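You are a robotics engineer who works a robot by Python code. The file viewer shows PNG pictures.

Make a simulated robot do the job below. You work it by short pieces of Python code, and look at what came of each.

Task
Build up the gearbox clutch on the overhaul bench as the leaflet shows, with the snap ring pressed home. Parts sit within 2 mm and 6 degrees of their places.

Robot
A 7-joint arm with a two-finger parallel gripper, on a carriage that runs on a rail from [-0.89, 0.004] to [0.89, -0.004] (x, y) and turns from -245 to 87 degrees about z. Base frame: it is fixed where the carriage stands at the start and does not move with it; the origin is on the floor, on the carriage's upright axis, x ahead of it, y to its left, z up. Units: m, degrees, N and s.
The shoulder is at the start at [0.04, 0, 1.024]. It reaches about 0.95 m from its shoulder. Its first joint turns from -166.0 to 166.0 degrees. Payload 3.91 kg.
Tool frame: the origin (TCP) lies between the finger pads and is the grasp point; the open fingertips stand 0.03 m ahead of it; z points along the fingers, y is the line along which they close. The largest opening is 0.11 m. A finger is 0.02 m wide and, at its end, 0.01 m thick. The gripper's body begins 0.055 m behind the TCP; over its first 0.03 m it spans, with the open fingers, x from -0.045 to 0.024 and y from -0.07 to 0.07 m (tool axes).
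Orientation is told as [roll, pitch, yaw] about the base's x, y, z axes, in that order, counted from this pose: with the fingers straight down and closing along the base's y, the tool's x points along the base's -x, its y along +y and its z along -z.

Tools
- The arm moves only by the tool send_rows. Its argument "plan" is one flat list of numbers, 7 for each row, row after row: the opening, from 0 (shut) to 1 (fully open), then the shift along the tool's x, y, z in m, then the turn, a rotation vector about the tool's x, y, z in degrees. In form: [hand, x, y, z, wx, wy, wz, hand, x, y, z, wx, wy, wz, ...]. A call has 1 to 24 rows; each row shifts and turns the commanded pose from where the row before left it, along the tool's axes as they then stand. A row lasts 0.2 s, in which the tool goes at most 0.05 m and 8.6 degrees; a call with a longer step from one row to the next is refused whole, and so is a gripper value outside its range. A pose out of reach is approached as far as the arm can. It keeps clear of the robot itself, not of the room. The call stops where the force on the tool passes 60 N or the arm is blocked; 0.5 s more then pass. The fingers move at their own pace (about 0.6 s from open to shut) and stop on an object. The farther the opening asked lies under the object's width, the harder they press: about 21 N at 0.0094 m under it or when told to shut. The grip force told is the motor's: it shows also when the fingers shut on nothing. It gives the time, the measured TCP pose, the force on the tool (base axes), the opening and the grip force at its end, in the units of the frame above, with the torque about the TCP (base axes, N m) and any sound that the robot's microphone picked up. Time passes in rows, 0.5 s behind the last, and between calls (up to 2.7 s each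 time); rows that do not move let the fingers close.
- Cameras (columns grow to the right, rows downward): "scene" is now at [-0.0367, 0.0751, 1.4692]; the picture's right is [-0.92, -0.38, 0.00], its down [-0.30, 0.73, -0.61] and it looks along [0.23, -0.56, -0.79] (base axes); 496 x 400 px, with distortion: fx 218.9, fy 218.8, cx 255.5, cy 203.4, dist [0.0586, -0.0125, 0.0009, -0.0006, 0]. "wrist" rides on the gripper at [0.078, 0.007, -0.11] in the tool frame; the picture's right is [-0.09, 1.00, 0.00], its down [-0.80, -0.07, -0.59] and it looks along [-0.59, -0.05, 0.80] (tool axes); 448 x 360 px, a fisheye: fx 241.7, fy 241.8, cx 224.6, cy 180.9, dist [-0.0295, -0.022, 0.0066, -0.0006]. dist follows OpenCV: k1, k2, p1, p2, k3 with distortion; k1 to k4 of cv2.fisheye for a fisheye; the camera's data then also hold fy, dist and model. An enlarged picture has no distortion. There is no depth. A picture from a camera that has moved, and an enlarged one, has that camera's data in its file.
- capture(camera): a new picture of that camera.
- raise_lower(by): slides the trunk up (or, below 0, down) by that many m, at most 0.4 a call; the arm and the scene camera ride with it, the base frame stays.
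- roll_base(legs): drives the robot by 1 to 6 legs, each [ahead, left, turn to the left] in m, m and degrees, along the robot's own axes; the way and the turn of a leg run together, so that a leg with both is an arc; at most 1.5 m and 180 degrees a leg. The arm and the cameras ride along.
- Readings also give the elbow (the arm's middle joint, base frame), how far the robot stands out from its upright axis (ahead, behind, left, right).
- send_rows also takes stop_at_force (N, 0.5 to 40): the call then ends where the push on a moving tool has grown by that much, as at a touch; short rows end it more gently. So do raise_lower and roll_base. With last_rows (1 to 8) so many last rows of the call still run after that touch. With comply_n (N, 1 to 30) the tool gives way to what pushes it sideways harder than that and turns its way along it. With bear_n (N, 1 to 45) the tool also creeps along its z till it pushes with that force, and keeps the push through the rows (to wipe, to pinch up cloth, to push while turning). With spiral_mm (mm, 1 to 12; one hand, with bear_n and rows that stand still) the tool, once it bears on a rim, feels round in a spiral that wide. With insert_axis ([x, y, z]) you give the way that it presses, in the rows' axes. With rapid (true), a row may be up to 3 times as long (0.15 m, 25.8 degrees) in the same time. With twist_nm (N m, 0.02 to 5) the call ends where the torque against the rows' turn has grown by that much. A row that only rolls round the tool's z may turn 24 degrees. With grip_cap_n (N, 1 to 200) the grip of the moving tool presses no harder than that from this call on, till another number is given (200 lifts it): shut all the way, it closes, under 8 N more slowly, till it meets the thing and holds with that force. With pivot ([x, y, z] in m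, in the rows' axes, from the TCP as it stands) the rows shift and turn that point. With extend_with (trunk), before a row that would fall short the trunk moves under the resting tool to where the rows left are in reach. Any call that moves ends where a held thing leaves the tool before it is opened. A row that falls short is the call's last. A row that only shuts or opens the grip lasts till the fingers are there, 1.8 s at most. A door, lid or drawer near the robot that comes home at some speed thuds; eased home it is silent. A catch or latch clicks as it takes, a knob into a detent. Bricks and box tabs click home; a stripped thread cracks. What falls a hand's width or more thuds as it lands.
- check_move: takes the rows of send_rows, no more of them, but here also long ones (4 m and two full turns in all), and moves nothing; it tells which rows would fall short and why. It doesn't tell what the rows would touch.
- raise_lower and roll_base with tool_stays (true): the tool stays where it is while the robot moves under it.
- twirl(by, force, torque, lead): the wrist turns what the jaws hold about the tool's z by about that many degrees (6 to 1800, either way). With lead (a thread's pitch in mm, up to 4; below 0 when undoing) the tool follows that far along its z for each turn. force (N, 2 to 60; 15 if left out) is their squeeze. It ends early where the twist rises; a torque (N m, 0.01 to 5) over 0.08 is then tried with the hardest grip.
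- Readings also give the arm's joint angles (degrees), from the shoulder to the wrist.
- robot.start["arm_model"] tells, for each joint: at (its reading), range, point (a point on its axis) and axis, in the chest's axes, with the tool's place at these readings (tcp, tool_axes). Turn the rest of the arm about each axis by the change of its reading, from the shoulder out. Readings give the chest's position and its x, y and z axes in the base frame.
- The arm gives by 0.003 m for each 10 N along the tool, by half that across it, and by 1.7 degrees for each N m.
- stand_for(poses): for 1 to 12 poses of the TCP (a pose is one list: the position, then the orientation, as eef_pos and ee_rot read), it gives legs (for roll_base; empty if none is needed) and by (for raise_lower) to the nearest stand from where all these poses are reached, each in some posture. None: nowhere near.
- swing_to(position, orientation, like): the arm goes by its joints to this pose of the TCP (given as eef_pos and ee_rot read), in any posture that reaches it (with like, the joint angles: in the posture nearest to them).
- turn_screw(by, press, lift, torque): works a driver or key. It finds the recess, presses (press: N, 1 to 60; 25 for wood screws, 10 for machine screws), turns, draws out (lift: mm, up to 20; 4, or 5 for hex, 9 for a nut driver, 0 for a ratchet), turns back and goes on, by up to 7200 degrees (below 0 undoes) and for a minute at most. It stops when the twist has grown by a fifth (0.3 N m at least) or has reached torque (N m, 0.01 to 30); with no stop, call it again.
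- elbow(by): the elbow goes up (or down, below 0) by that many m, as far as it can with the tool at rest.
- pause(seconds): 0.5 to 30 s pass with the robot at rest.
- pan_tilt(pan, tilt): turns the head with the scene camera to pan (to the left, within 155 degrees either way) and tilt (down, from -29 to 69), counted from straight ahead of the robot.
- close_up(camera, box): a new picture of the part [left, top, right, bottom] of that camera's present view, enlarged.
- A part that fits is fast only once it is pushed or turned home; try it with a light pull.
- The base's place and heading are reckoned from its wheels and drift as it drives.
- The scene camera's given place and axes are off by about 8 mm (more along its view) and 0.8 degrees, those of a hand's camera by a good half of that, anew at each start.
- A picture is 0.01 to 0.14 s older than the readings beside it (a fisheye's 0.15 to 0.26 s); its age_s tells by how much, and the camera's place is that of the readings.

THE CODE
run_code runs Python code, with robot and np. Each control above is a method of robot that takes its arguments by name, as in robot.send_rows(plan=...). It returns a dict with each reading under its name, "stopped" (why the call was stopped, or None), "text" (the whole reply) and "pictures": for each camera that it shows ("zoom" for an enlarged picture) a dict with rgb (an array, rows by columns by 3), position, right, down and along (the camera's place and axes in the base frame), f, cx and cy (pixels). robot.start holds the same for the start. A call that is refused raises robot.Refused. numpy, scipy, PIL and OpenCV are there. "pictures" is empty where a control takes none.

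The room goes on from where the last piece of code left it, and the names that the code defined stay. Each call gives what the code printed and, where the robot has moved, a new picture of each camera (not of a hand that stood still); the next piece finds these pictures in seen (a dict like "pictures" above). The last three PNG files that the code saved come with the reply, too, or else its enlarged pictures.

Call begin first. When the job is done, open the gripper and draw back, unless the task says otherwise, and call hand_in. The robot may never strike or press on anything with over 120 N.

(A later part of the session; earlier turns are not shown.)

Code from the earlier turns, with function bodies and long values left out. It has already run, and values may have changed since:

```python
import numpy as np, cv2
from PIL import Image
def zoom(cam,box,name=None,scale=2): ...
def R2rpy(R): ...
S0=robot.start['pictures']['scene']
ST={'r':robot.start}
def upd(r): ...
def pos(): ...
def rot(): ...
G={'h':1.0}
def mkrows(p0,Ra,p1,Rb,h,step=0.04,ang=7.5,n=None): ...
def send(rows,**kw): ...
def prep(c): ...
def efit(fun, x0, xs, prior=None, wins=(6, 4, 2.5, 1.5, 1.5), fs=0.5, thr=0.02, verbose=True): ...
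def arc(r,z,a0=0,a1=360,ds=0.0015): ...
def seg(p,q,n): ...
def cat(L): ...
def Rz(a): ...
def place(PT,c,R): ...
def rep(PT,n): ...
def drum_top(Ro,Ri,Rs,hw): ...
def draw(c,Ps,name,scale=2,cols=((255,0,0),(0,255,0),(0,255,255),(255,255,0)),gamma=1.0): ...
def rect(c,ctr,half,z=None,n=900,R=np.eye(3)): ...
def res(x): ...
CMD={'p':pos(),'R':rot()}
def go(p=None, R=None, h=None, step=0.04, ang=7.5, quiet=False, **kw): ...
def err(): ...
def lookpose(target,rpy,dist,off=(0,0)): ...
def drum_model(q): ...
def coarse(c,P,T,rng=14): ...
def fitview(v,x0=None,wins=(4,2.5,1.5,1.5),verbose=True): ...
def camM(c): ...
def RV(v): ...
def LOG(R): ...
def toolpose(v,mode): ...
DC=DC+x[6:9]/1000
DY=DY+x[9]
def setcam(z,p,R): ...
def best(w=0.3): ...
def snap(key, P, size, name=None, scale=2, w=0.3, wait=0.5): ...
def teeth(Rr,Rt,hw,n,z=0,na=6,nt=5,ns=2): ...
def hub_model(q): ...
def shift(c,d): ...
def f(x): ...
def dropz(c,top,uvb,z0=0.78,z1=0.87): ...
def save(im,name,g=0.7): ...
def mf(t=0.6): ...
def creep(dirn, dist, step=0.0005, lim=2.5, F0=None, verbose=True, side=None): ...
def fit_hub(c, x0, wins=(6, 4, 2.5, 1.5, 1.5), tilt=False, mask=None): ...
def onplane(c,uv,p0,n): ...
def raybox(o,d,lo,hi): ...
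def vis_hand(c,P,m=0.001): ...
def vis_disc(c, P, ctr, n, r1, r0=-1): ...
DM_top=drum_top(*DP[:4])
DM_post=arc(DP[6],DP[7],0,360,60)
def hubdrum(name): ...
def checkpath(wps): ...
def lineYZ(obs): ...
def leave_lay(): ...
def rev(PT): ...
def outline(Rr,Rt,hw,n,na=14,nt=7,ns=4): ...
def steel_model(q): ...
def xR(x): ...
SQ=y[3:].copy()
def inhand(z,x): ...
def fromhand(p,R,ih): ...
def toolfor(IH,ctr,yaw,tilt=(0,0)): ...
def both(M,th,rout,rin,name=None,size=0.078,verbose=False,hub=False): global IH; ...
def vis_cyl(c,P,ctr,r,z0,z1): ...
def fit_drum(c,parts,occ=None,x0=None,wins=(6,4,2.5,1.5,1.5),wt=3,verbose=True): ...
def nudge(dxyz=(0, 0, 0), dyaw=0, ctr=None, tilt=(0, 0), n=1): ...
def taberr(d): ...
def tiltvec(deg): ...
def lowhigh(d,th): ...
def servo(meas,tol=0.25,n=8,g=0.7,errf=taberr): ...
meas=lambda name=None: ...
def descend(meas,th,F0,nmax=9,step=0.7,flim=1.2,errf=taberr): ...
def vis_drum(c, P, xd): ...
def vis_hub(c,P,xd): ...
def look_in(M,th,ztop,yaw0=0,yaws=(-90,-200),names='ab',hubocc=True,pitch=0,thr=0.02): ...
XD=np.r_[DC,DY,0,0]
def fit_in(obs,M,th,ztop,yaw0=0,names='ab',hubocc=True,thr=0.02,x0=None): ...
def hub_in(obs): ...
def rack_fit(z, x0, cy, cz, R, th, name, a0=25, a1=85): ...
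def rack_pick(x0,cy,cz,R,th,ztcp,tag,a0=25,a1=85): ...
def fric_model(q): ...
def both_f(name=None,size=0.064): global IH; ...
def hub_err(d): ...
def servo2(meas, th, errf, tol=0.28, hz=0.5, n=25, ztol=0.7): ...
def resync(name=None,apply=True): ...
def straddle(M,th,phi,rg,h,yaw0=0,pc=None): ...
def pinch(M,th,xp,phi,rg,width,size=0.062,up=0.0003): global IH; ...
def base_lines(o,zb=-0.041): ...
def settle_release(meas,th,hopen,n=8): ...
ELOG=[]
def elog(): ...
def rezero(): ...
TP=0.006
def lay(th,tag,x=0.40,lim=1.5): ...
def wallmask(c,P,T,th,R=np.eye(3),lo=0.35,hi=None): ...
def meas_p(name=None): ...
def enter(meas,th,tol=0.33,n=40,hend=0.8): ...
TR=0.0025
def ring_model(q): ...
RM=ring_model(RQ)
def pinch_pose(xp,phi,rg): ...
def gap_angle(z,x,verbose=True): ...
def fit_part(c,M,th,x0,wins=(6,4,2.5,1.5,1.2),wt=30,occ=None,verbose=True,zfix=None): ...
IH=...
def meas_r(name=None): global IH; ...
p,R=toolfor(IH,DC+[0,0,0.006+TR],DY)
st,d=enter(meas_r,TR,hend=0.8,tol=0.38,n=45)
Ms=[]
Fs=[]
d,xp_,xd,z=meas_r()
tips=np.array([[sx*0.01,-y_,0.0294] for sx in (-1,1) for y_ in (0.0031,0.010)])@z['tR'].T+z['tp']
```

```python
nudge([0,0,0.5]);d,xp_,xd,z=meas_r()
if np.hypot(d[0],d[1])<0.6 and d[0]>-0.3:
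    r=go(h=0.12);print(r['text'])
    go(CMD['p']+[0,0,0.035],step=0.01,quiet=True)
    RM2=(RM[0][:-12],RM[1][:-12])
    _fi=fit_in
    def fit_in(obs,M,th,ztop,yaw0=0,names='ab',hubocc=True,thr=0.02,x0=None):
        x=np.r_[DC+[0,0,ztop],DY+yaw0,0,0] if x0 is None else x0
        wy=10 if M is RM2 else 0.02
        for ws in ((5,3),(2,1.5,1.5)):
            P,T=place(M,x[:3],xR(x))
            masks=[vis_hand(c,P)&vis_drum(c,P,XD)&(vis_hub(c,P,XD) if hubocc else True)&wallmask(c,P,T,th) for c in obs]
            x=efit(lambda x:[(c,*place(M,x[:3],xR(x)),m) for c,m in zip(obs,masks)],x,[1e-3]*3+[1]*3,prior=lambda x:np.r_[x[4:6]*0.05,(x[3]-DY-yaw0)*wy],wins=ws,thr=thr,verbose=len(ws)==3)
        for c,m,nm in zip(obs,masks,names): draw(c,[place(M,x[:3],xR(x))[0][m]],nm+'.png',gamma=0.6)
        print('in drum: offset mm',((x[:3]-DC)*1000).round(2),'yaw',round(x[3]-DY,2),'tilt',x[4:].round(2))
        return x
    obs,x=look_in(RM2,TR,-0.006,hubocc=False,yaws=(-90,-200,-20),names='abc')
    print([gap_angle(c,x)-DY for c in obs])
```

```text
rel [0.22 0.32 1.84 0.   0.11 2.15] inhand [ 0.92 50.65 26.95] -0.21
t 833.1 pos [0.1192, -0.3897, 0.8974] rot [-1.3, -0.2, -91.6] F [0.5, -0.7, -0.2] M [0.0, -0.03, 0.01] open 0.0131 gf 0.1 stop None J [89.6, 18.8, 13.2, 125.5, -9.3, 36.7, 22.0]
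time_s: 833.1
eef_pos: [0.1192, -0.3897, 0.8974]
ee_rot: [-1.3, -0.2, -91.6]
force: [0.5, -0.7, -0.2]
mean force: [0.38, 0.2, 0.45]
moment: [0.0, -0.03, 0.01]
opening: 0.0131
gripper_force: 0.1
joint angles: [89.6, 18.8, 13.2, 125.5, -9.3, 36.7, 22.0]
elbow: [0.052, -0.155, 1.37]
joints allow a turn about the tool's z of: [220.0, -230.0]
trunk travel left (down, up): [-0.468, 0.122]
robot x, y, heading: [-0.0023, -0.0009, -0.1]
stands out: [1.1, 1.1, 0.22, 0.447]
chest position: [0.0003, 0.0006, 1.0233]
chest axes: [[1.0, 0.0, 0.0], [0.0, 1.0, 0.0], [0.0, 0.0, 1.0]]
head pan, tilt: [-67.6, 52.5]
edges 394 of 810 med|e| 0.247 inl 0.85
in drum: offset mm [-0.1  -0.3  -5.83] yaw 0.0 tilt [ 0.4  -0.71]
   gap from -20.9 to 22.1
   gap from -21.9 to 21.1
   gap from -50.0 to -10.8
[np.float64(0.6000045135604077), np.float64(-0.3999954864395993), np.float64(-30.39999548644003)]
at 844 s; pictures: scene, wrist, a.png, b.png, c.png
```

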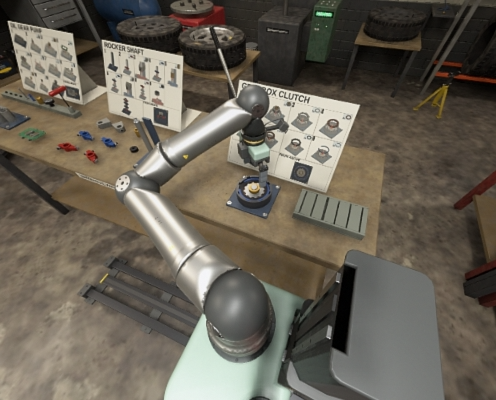

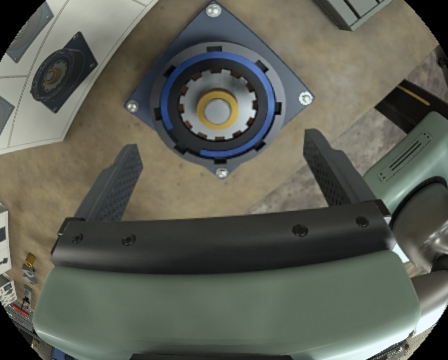

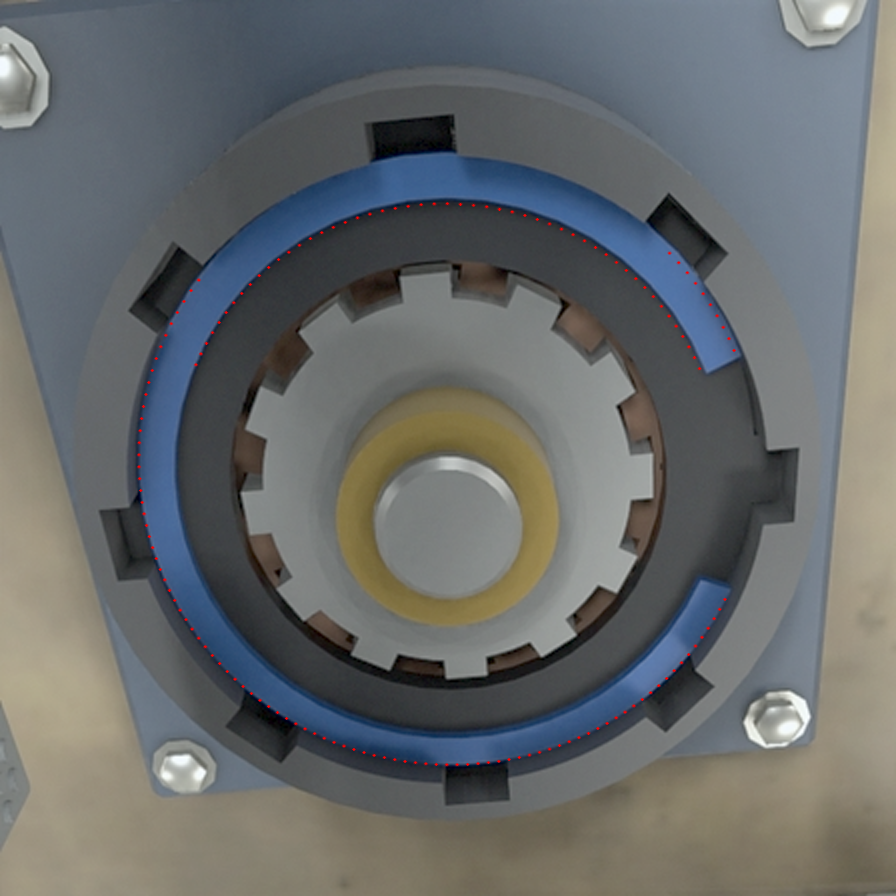

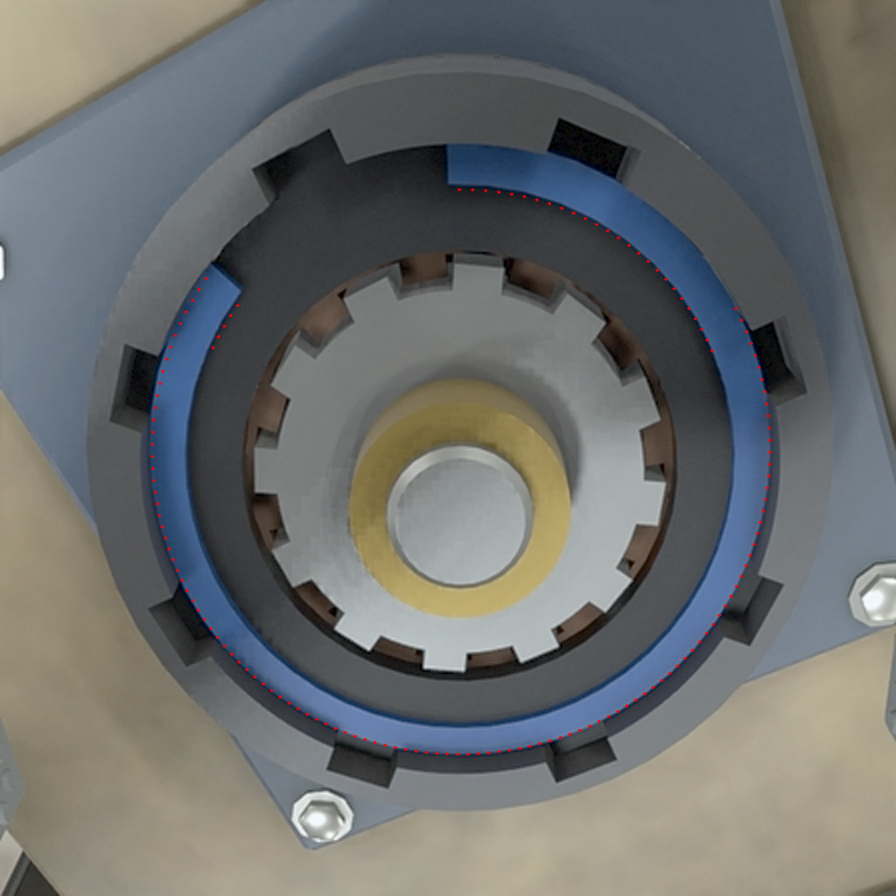

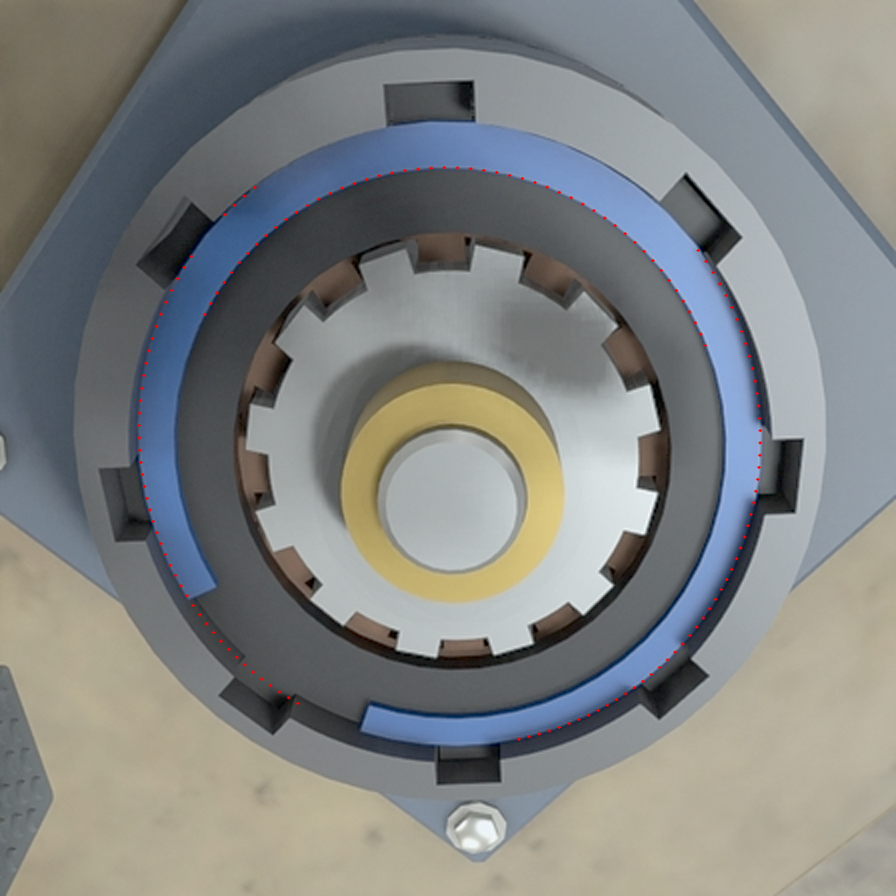

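```python
print(ST['r']['text']);print(CMD['p'],R2rpy(CMD['R']),err())
sc=robot.capture(camera='scene')['pictures']['scene']
a=S0['rgb'].astype(float);b=sc['rgb'].astype(float)
print(sc['position'],S0['position'])
Image.fromarray(np.hstack([cv2.resize(S0['rgb'][60:260,200:400],None,fx=3,fy=3,interpolation=cv2.INTER_CUBIC),cv2.resize(sc['rgb'][60:260,200:400],None,fx=3,fy=3,interpolation=cv2.INTER_CUBIC)])).save('a.png')
zoom('scene',[70,30,260,200],'b.png');
```

```text
time_s: 843.9
eef_pos: [0.1663, -0.388, 0.9711]
ee_rot: [0.1, -0.2, 47.5]
force: [0.0, -0.7, 0.0]
mean force: [0.1, -0.04, -0.23]
moment: [0.03, 0.02, -0.01]
opening: 0.1095
gripper_force: 0.0
joint angles: [18.4, 91.3, -117.5, 118.9, 77.0, 114.6, 172.6]
elbow: [0.3945, -0.1518, 1.0213]
trunk travel left (down, up): [-0.456, 0.134]
robot x, y, heading: [-0.0023, -0.0009, -0.1]
stands out: [1.1, 1.1, 0.22, 0.466]
chest position: [-0.0003, 0.0006, 1.0109]
chest axes: [[1.0, 0.0, 0.0], [0.0, 1.0, 0.0], [0.0, 0.0, 1.0]]
head pan, tilt: [-67.6, 52.5]
[ 0.164  -0.389   0.9725] [  0.   0. -20.] (array([ 2.2834,  0.9761, -1.4282]), array([ 0.1534, -0.1808, 67.5001]))
[-0.0367  0.0751  1.4563] [-0.0367  0.0751  1.4692]
at 844 s; pictures: a.png, b.png
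```

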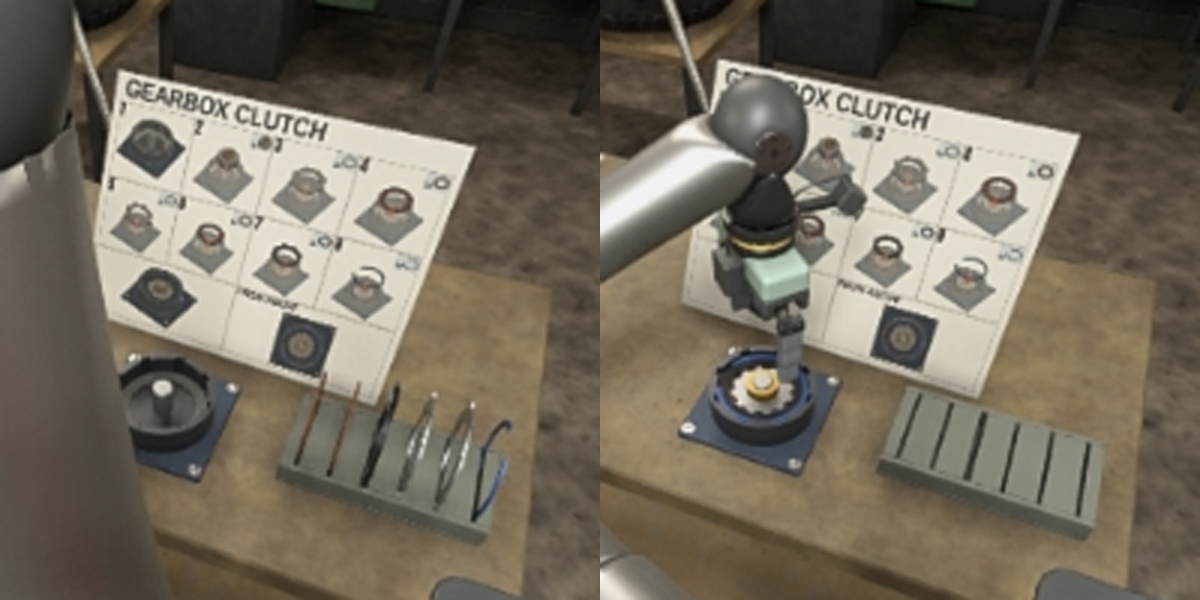

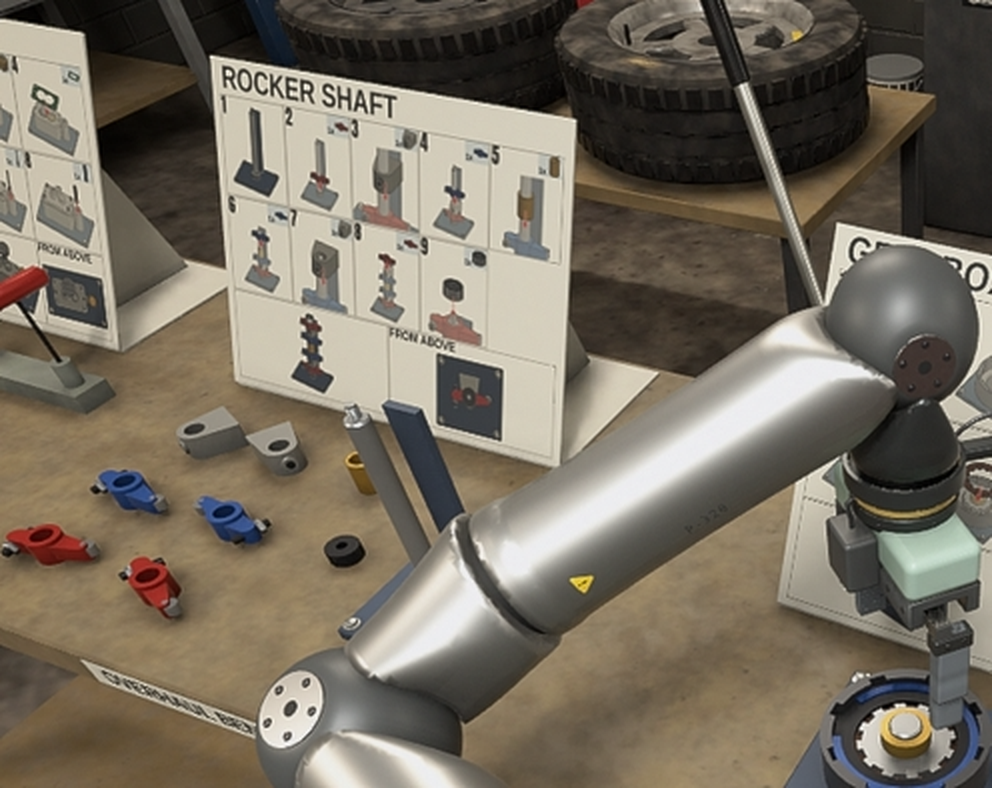

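```python
CMD['p']=pos();CMD['R']=rot()
r=go([0.166,-0.385,0.98],[0,0,100]);print(err(),r['elbow'])
r=go([0.166,-0.385,0.98],[0,0,160]);print(err(),r['elbow'])
if r['elbow'][2]<1.3:
    r=upd(robot.elbow(by=0.38));print(r['text'])
```

```text
t 845.8 pos [0.1653, -0.3859, 0.9807] rot [-0.2, -0.1, 100.0] F [0.2, 0.3, 0.6] M [-0.01, 0.02, 0.01] open 0.1095 gf 0.0 stop None J [10.4, 71.3, -106.4, 118.9, 65.8, 94.6, 127.0]
(array([-0.7, -0.9,  0.7]), array([ 0.1332, -0.1796, -0.0002])) [0.3837, -0.0971, 1.1415]
t 847.9 pos [0.1653, -0.3861, 0.9803] rot [-0.1, 0.0, 159.9] F [0.3, 0.0, 0.5] M [0.0, 0.03, 0.01] open 0.1095 gf 0.0 stop None J [7.8, 61.2, -100.3, 119.0, 60.0, 84.5, 72.0]
(array([-0.7, -1.1,  0.3]), array([ 0.0939, -0.0343, -0.1   ])) [0.3627, -0.0817, 1.1996]
time_s: 850.1
eef_pos: [0.1657, -0.3859, 0.9804]
ee_rot: [-0.1, 0.0, 159.9]
force: [-0.8, -0.3, 0.4]
moment: [0.02, 0.01, 0.02]
opening: 0.1095
gripper_force: 0.1
joint angles: [26.1, 14.3, -51.6, 119.0, 14.0, 53.0, 114.8]
elbow: [0.1352, -0.0782, 1.3697]
out of reach, approached as far as the arm can: row 1
trunk travel left (down, up): [-0.456, 0.134]
robot x, y, heading: [-0.0023, -0.0009, -0.1]
stands out: [1.1, 1.1, 0.22, 0.454]
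chest position: [0.0009, -0.0008, 1.0091]
chest axes: [[1.0, 0.0, -0.0002], [0.0, 1.0, 0.0], [0.0002, 0.0, 1.0]]
head pan, tilt: [-67.6, 52.5]
at 850 s; pictures: scene, wrist
```

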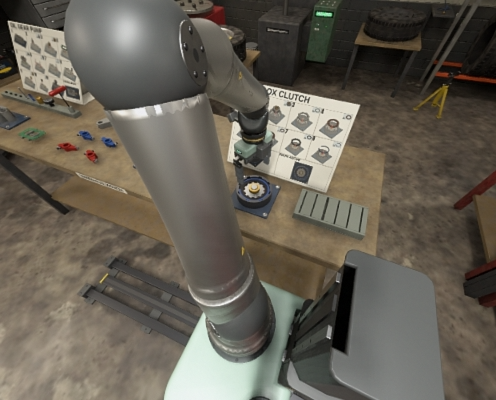

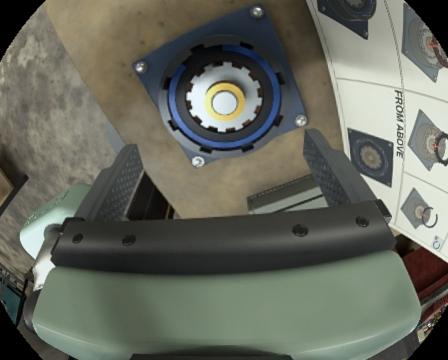

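```python
x=fit_in(obs[:2],RM2,TR,-0.006,hubocc=False,names='bc');XR0=x
ELOG.clear()
go([0.166,-0.385,0.98],[0,0,-135],quiet=True);elog()
go([0.17,-0.39,0.97],[0,0,-70],quiet=True);elog()
go([DC[0],DC[1],0.95],[0,0,-0.2],h=0.085/0.11);elog()
go([DC[0],DC[1],0.93],quiet=True);elog();rezero()
def finger_fit(name=None):
    z=snap('ff',DC,0.072);xd,Pd=fit_drum(z,[DM_top,DM_post],wins=(6,4,2.5,1.5,1.2),wt=5,verbose=False)
    tip=z['tp']+z['tR']@[0,0,0.030];d=(tip-xd[:3])*1000
    if name: draw(z,[Pd],name,gamma=0.7)
    print('tips rel drum',d.round(2),'open',z['open']);return d,xd,z
go([DC[0],DC[1],0.905],step=0.008)
d,xd,z=finger_fit('a.png')
```

```text
edges 260 of 540 med|e| 0.212 inl 0.92
in drum: offset mm [ 0.27  0.27 -5.83] yaw -0.0 tilt [-0.7   0.07]
t 857.8 pos [0.1678, -0.3904, 0.9515] rot [0.1, -0.2, -0.5] F [-0.6, 0.0, 0.0] M [0.0, 0.0, -0.02] open 0.0846 gf 0.1 stop None J [54.5, 13.6, -19.4, 119.9, 6.2, 47.6, -77.2]
[[-0.2  -0.1  -0.1  -0.07 -0.07 -0.1 ]
 [ 0.7  -0.3   0.7  -0.06 -0.13 -0.1 ]
 [-0.84  0.1   1.5   0.1  -0.2  -0.4 ]
 [-0.24 -2.   -1.    0.1  -0.2  -0.4 ]]
rezero [-0.14 -0.57  0.28  0.02 -0.15 -0.25]
t 860.4 pos [0.1673, -0.3912, 0.9054] rot [0.1, -0.2, -0.6] F [-0.8, -0.2, 0.0] M [-0.01, 0.0, -0.03] open 0.0846 gf 0.0 stop None J [55.9, 19.3, -18.2, 122.7, 9.6, 39.4, -80.0]
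tips rel drum [0.22 0.83 6.98] open 0.0846
at 861 s; pictures: scene, wrist, b.png, c.png, a.png
```

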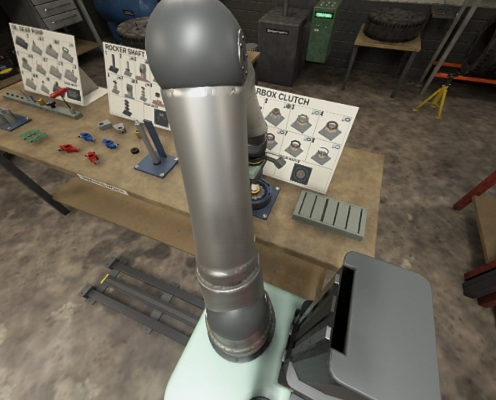

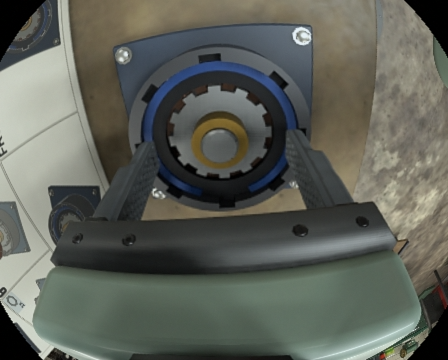

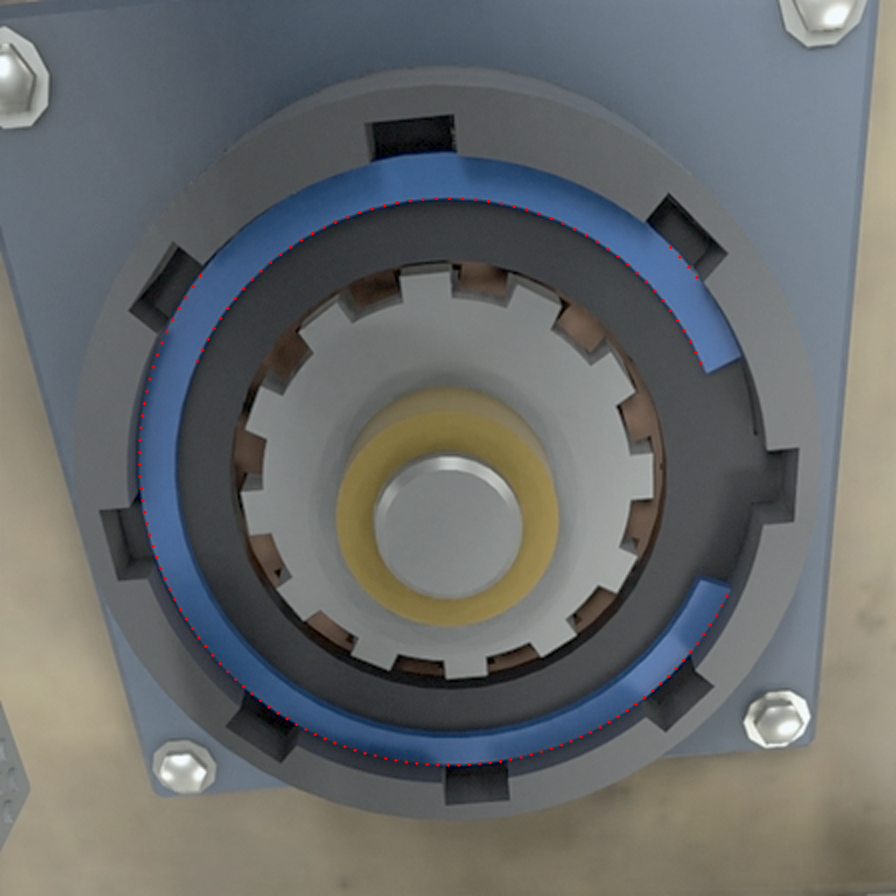

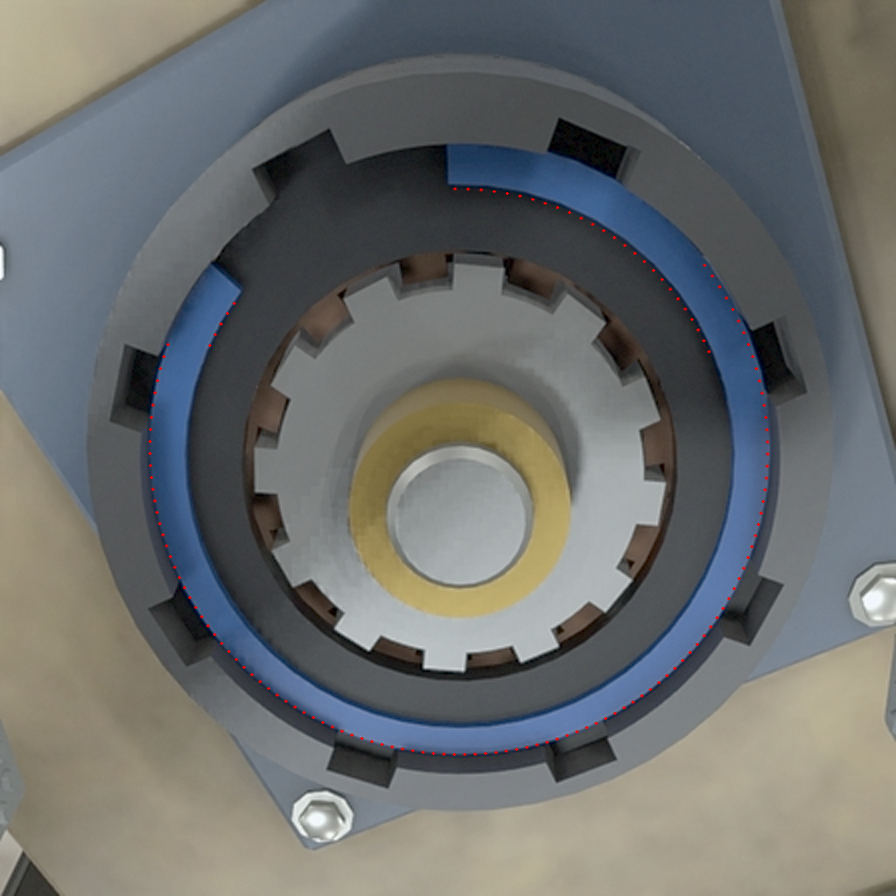

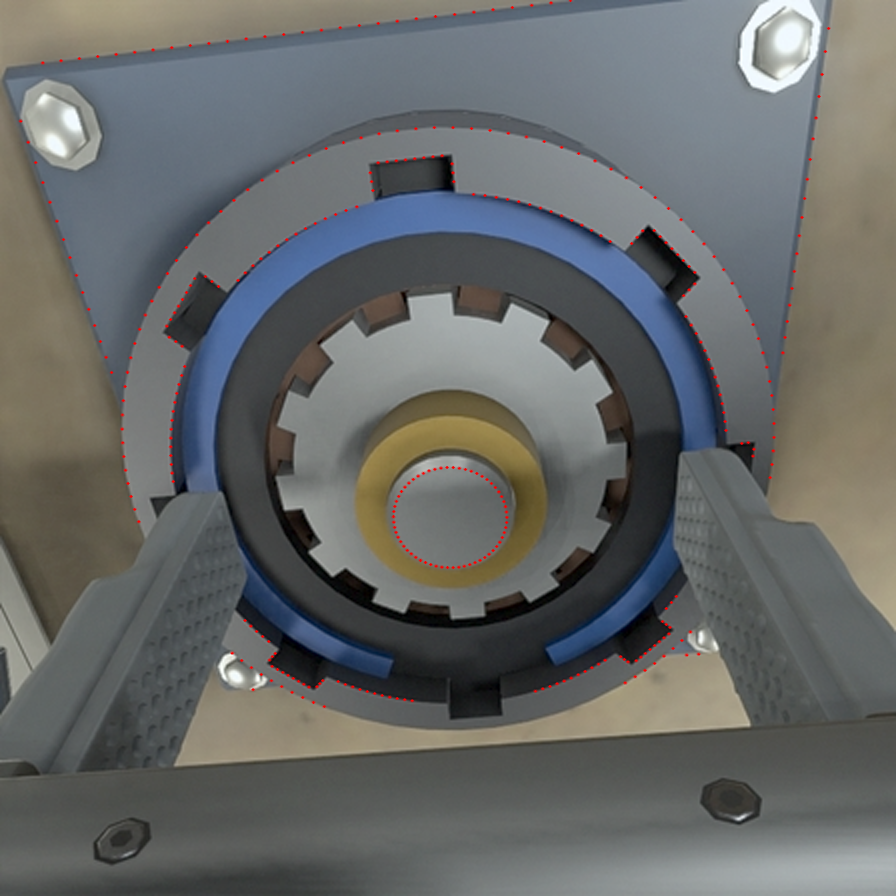

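```python
go(CMD['p']+[-0.0001,-0.0006,-0.005],step=0.002,quiet=True)
for i in range(6):
    d,xd,z=finger_fit()
    if abs(d[1])<0.45 and abs(d[0])<1: break
    go(CMD['p']+[-d[0]*0.0004,-d[1]*0.0004,0],quiet=True)
F0=mf(1.5)
KN=set(ST['r'].keys())
def press(fmax,n=40,step=0.0005):
    for i in range(n):
        p=CMD['p']+[0,0,-step]
        r=send(mkrows(CMD['p'],CMD['R'],p,CMD['R'],G['h'],n=1)+[[G['h'],0,0,0,0,0,0]]*3);CMD['p']=p
        F=np.array(r['mean force'])-F0
        ex={k:r[k] for k in r if k not in KN and 'joints allow' not in k}
        snd=[l for l in r['text'].split('\n') if any(w in l.lower() for w in ('sound','click','heard','snap','thud'))]
        print(round(p[2]*1000,1),r['eef_pos'][2],F.round(1),r['moment'],r['opening'],ex,snd,r['stopped'])
        if snd or r['stopped'] or F[2]>fmax or np.hypot(F[0],F[1])>6: return r
    return r
r=press(8)
d,xd,z=finger_fit('a.png')
```

```text
tips rel drum [0.48 0.32 1.9 ] open 0.0846
899.5 0.8998 [-0.3  0.1 -0.3] [-0.01, 0.04, -0.02] 0.0846 {} [] None
899.0 0.9 [-0.5  0.2 -0.2] [0.0, 0.02, -0.01] 0.0846 {} [] None
898.5 0.9 [-0.1  0.1 -0. ] [0.0, 0.01, 0.0] 0.0846 {} [] None
898.0 0.8978 [ 0.3 -0.1 -0.5] [0.02, 0.01, 0.02] 0.0846 {} [] None
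897.5 0.8978 [ 0.  -0.2 -0.3] [0.04, -0.02, 0.03] 0.0846 {} [] None
897.0 0.8966 [-0.1 -0.1 -0.2] [-0.01, 0.03, 0.02] 0.0846 {} [] None
896.5 0.8967 [ 0.1  0.4 -0.1] [0.01, -0.01, 0.0] 0.0846 {} [] None
896.0 0.8966 [ 0.   0.  -0.2] [0.0, -0.02, 0.0] 0.0846 {} [] None
895.5 0.8967 [ 0.3  0.3 -0.7] [-0.01, 0.01, -0.01] 0.0846 {} [] None
895.0 0.8957 [ 0.2 -0.1 -0.3] [-0.02, 0.04, 0.0] 0.0846 {} [] None
894.5 0.8958 [ 0.   0.1 -0.2] [-0.03, 0.0, -0.04] 0.0846 {} [] None
894.0 0.8942 [ 0.2  0.3 -0.4] [0.01, -0.01, -0.02] 0.0846 {} [] None
893.5 0.8942 [-0.1 -0.1  0.2] [-0.02, 0.01, -0.02] 0.0846 {} [] None
893.0 0.893 [0.1 0.3 0.1] [-0.03, 0.0, -0.02] 0.0846 {} [] None
892.5 0.893 [ 0.3  0.1 -0.2] [-0.02, 0.0, -0.03] 0.0846 {} [] None
892.0 0.8916 [-0.2  0.1 -0.2] [-0.02, 0.0, 0.01] 0.0846 {} [] None
891.5 0.8916 [0.  0.  0.1] [-0.01, 0.0, 0.03] 0.0846 {} [] None
891.0 0.8921 [-0.5  0.2  3.6] [0.03, 0.03, 0.16] 0.0845 {'heard': 'snap'} ['heard: snap'] None
tips rel drum [ 0.46 -0.45 -5.63] open 0.0845
at 881 s; pictures: scene, wrist, a.png
```

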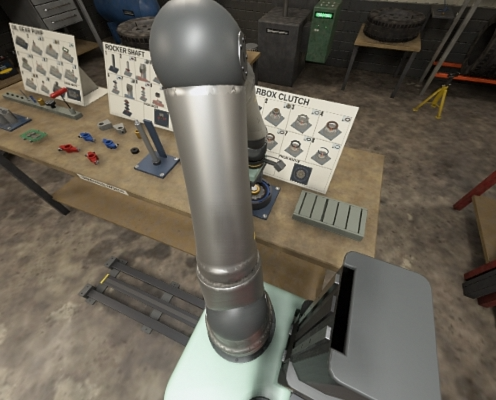

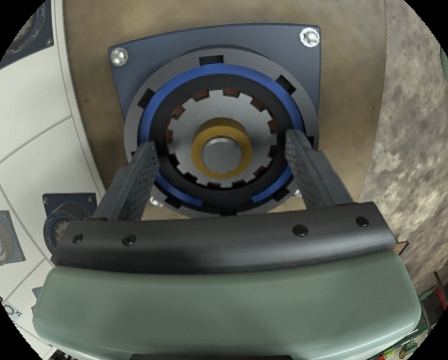

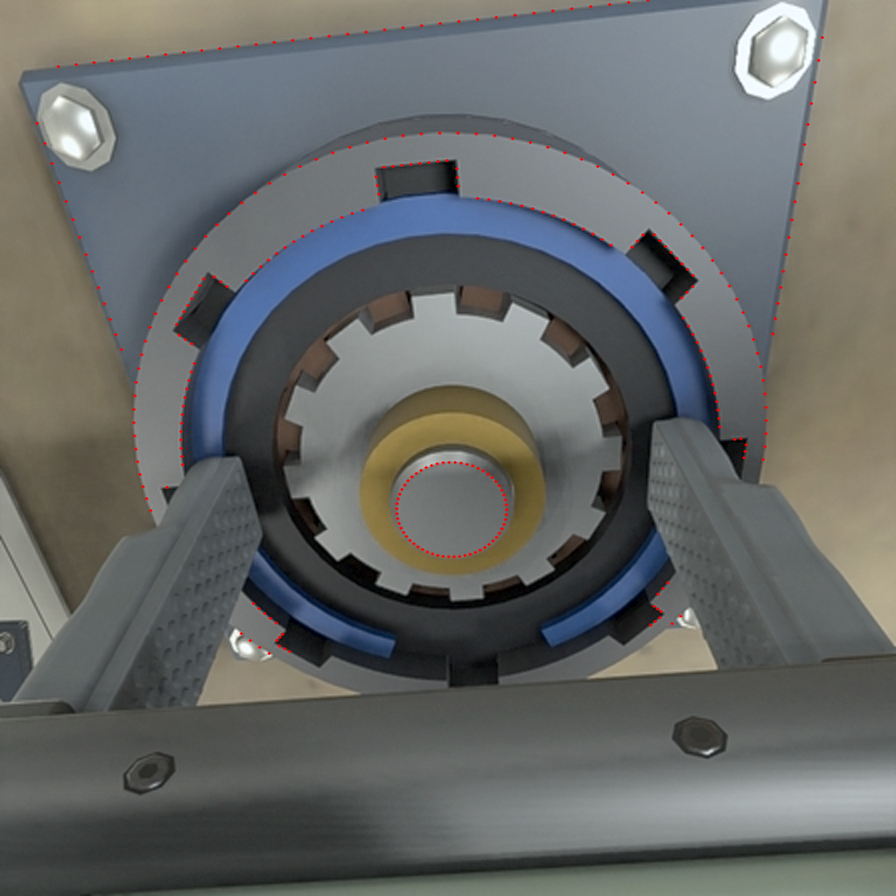

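```python
r=press(19,n=10)
d,xd,z=finger_fit()
go(CMD['p']+[0,0,0.02],step=0.004,quiet=True)
for yaw in (-50,-130):
    go([CMD['p'][0],CMD['p'][1],0.912],[0,0,yaw],quiet=True)
    go([CMD['p'][0],CMD['p'][1],0.900],step=0.003,quiet=True)
    for i in range(8):
        d,xd,z=finger_fit()
        if np.hypot(d[0],d[1])<0.6: break
        go(CMD['p']+[-d[0]*0.0004,-d[1]*0.0004,0],quiet=True)
    if np.hypot(d[0],d[1])>1.0: print('not centred');break
    F0=mf(1.0)
    go(CMD['p']+[0,0,-0.006],step=0.001,quiet=True);print(mf()-F0)
    r=press(15,n=14)
    d,xd,z=finger_fit('a.png' if yaw==-50 else 'b.png')
    go(CMD['p']+[0,0,0.02],step=0.004,quiet=True)
```

```text
890.5 0.892 [0.4 0.5 5.2] [0.04, 0.01, -0.04] 0.0845 {} [] None
890.0 0.892 [-0.2  0.8  5. ] [0.0, 0.01, -0.01] 0.0845 {} [] None
889.5 0.892 [-0.4  0.6  4.8] [0.03, -0.03, 0.0] 0.0845 {} [] None
889.0 0.892 [-1.8 -0.2  7.9] [0.08, 0.05, 0.01] 0.0845 {} [] None
888.5 0.8919 [-0.2  1.1 10.4] [0.07, 0.0, -0.02] 0.0845 {} [] None
888.0 0.8919 [-0.5  0.8 10.2] [0.05, 0.0, -0.04] 0.0845 {} [] None
887.5 0.8919 [ 0.   1.6 12.7] [0.09, 0.02, -0.03] 0.0845 {} [] None
887.0 0.8919 [-0.6  1.6 12.8] [0.08, -0.03, -0.03] 0.0845 {} [] None
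886.5 0.8919 [ 0.   1.2 12.4] [0.12, -0.01, -0.02] 0.0845 {} [] None
886.0 0.8919 [-0.6  1.7 15.4] [0.08, 0.0, -0.03] 0.0845 {} [] None
tips rel drum [ 0.47 -0.47 -5.91] open 0.0845
tips rel drum [0.17 0.4  2.58] open 0.0846
[-0.23 -0.36 -0.27]
893.5 0.8932 [ 0.  -0.2 -0.2] [-0.02, 0.0, 0.01] 0.0846 {} [] None
893.0 0.8932 [-0.3 -0.5 -0.1] [-0.04, -0.03, -0.01] 0.0846 {} [] None
892.5 0.8929 [-0.6 -0.2  0.2] [-0.02, 0.02, -0.01] 0.0846 {} [] None
892.0 0.8927 [ 0.1 -0.2  2.4] [0.0, -0.02, 0.0] 0.0845 {} [] None
891.5 0.8927 [-0.3 -0.6  2.2] [0.01, -0.01, -0.03] 0.0845 {} [] None
891.0 0.8927 [-0.3 -0.4  3.1] [0.02, -0.03, 0.0] 0.0845 {} [] None
890.5 0.8926 [-0.5 -0.   5.8] [0.03, 0.03, -0.02] 0.0845 {} [] None
890.0 0.8926 [-0.4  0.2  5.7] [0.04, -0.03, 0.03] 0.0845 {} [] None
889.5 0.8926 [-0.8  0.1  8.5] [0.07, -0.02, 0.01] 0.0845 {} [] None
889.0 0.8926 [-0.6  0.2  8. ] [0.04, -0.03, 0.0] 0.0845 {} [] None
888.5 0.8925 [-0.4  0.6 10.7] [0.1, 0.0, 0.0] 0.0845 {} [] None
888.0 0.8925 [-0.3  0.6 10.7] [0.09, 0.04, -0.02] 0.0845 {} [] None
887.5 0.8925 [-0.5  1.  13.4] [0.06, 0.03, -0.01] 0.0845 {} [] None
887.0 0.8925 [-0.5  1.  13.4] [0.09, 0.02, 0.0] 0.0845 {} [] None
tips rel drum [ 0.55 -0.04 -5.66] open 0.0845
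tips rel drum [-0.42 -0.72  2.24] open 0.0846
tips rel drum [ 0.53 -0.38  2.37] open 0.0846
tips rel drum [ 0.52 -0.39  2.36] open 0.0846
tips rel drum [-0.19 -0.01  2.23] open 0.0846
[0.   0.43 0.05]
893.5 0.8932 [0.  0.5 0. ] [0.01, 0.01, 0.0] 0.0846 {} [] None
893.0 0.8932 [ 0.2 -0.   0.1] [-0.01, 0.02, 0.0] 0.0846 {} [] None
892.5 0.8923 [-0.3  0.4  0.8] [-0.04, 0.0, 0.02] 0.0846 {} [] None
892.0 0.8923 [-0.1  0.3  1. ] [-0.01, 0.01, -0.02] 0.0846 {} [] None
891.5 0.8922 [0.  0.3 2.8] [0.01, -0.04, -0.03] 0.0846 {} [] None
891.0 0.8922 [0.  0.5 2.6] [0.04, -0.01, -0.01] 0.0846 {} [] None
890.5 0.8922 [0.2 0.7 5.9] [0.03, -0.01, -0.01] 0.0846 {} [] None
890.0 0.8922 [0.3 1.  8.6] [0.06, -0.02, -0.02] 0.0846 {} [] None
889.5 0.8922 [-0.2  1.1  7.9] [0.02, 0.02, -0.05] 0.0846 {} [] None
889.0 0.8921 [ 0.   1.9 11.2] [0.07, 0.0, 0.01] 0.0846 {} [] None
888.5 0.8921 [ 0.1  1.7 11.2] [0.03, 0.03, 0.02] 0.0846 {} [] None
888.0 0.8921 [ 0.2  2.  14.1] [0.02, 0.02, 0.03] 0.0846 {} [] None
887.5 0.8921 [ 0.2  1.7 13.7] [0.04, 0.06, 0.0] 0.0846 {} [] None
887.0 0.892 [ 0.4  2.4 16.6] [0.04, 0.01, -0.01] 0.0846 {} [] None
tips rel drum [ 0.16  0.15 -5.86] open 0.0846
at 938 s; pictures: scene, wrist, a.png, b.png
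```

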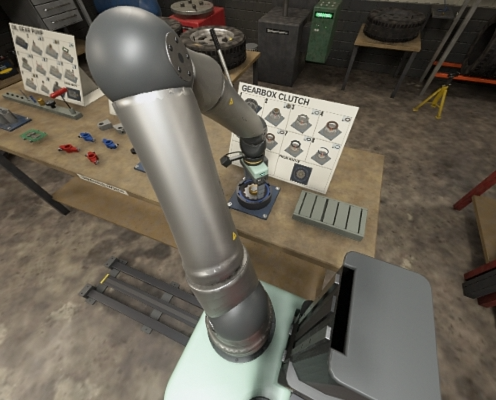

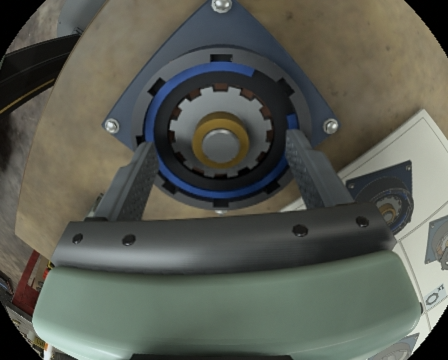

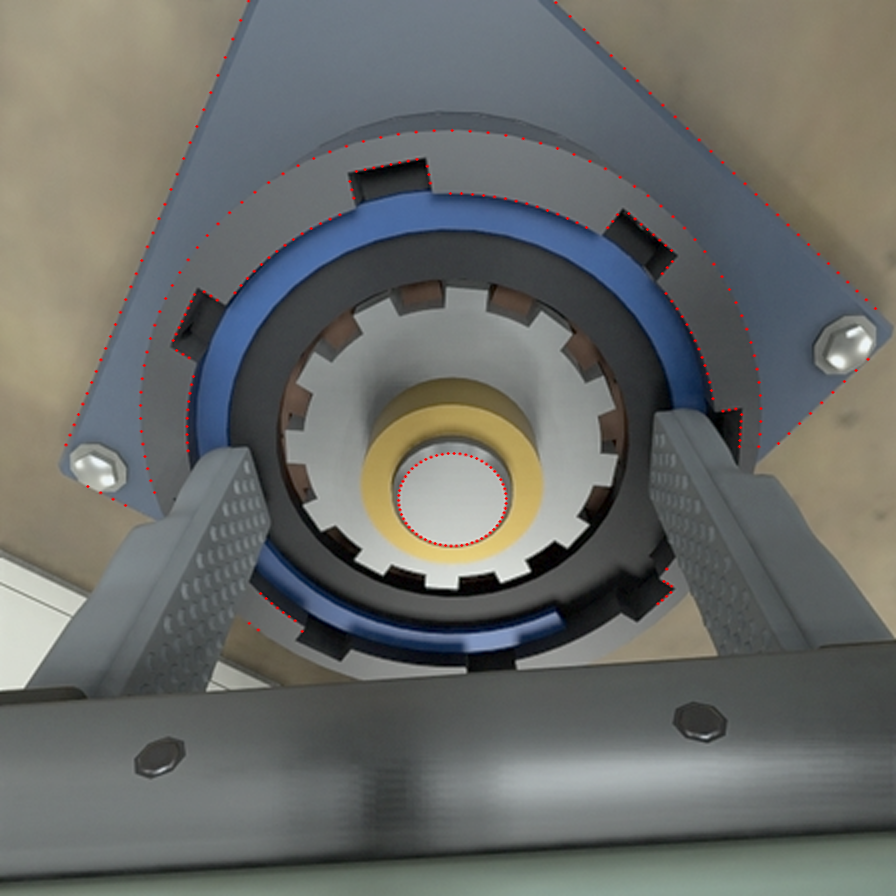

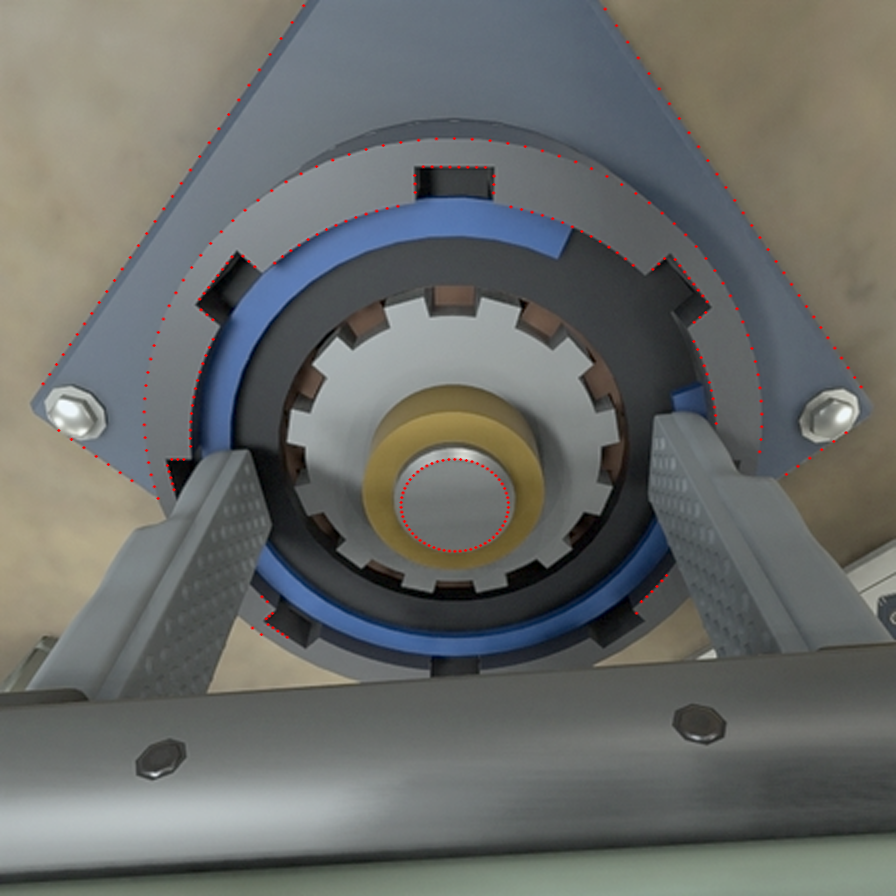

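```python
go([CMD['p'][0],CMD['p'][1],0.95],step=0.01,quiet=True)
obs,x=look_in(RM2,TR,-0.006,hubocc=False,yaws=(-170,-90,-10),names='abc')
print('gap',[round(gap_angle(c,x)-DY,2) for c in obs])
xh=hub_in(obs)
M=rev(arc(SQ[3],0,0,360,160));x0=np.r_[DC+[0,0,-0.0089],DY,0,0];P,T=place(M,x0[:3],xR(x0))
xq=efit(lambda x:[(c,*place(M,x[:3],xR(x)),wallmask(c,P,T,TP,hi=3.0)) for c in obs],x0,[1e-3]*3+[1]*3,prior=lambda x:[x[3]-DY],wins=(2,1.5,1.2),thr=0.01)
print('pressure plate',(xq[:3]-DC)*1000,xq[4:])
save(rect(obs[1],DC,0.09,R=Rz(180)),'a.png',0.7)
go([0.30,-0.30,1.08],[0,0,-10],h=1.0);go([0.39,-0.235,1.10],[0,0,0])
upd(robot.pause(seconds=2))
zoom('scene',[215,70,385,250],'b.png');zoom('scene',[0,20,215,200],'c.png')
```

```text
edges 429 of 810 med|e| 0.258 inl 0.83
in drum: offset mm [-0.07  0.3  -4.82] yaw -0.0 tilt [-0.74 -0.15]
   gap from -22.4 to 21.1
   gap from -21.7 to 21.4
   gap from -22.5 to 21.0
gap [np.float64(-0.65), np.float64(-0.15), np.float64(-0.75)]
edges 894 of 900 med|e| 0.231 inl 0.94
hub: offset mm [-0.18  0.17 -9.85] yaw 0.26 tilt [-0.17 -0.  ]
edges 403 of 480 med|e| 0.121 inl 0.93
pressure plate [ 0.0693  0.2242 -8.9108] [-0.4466  0.0833]
t 949.4 pos [0.3012, -0.2995, 1.0803] rot [-0.4, 0.3, -10.2] F [0.9, 0.3, 0.3] M [-0.01, 0.04, -0.02] open 0.1097 gf 0.1 stop None J [27.4, 2.4, -21.9, 111.7, 0.6, 66.0, -39.5]
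t 950.4 pos [0.39, -0.2351, 1.1] rot [-0.2, -0.1, 0.1] F [0.4, 0.5, 0.3] M [0.02, -0.02, 0.02] open 0.1097 gf 0.0 stop None J [19.8, 5.1, -14.9, 105.4, 1.2, 69.6, -35.1]
at 952 s; pictures: scene, wrist, a.png, b.png, c.png
```

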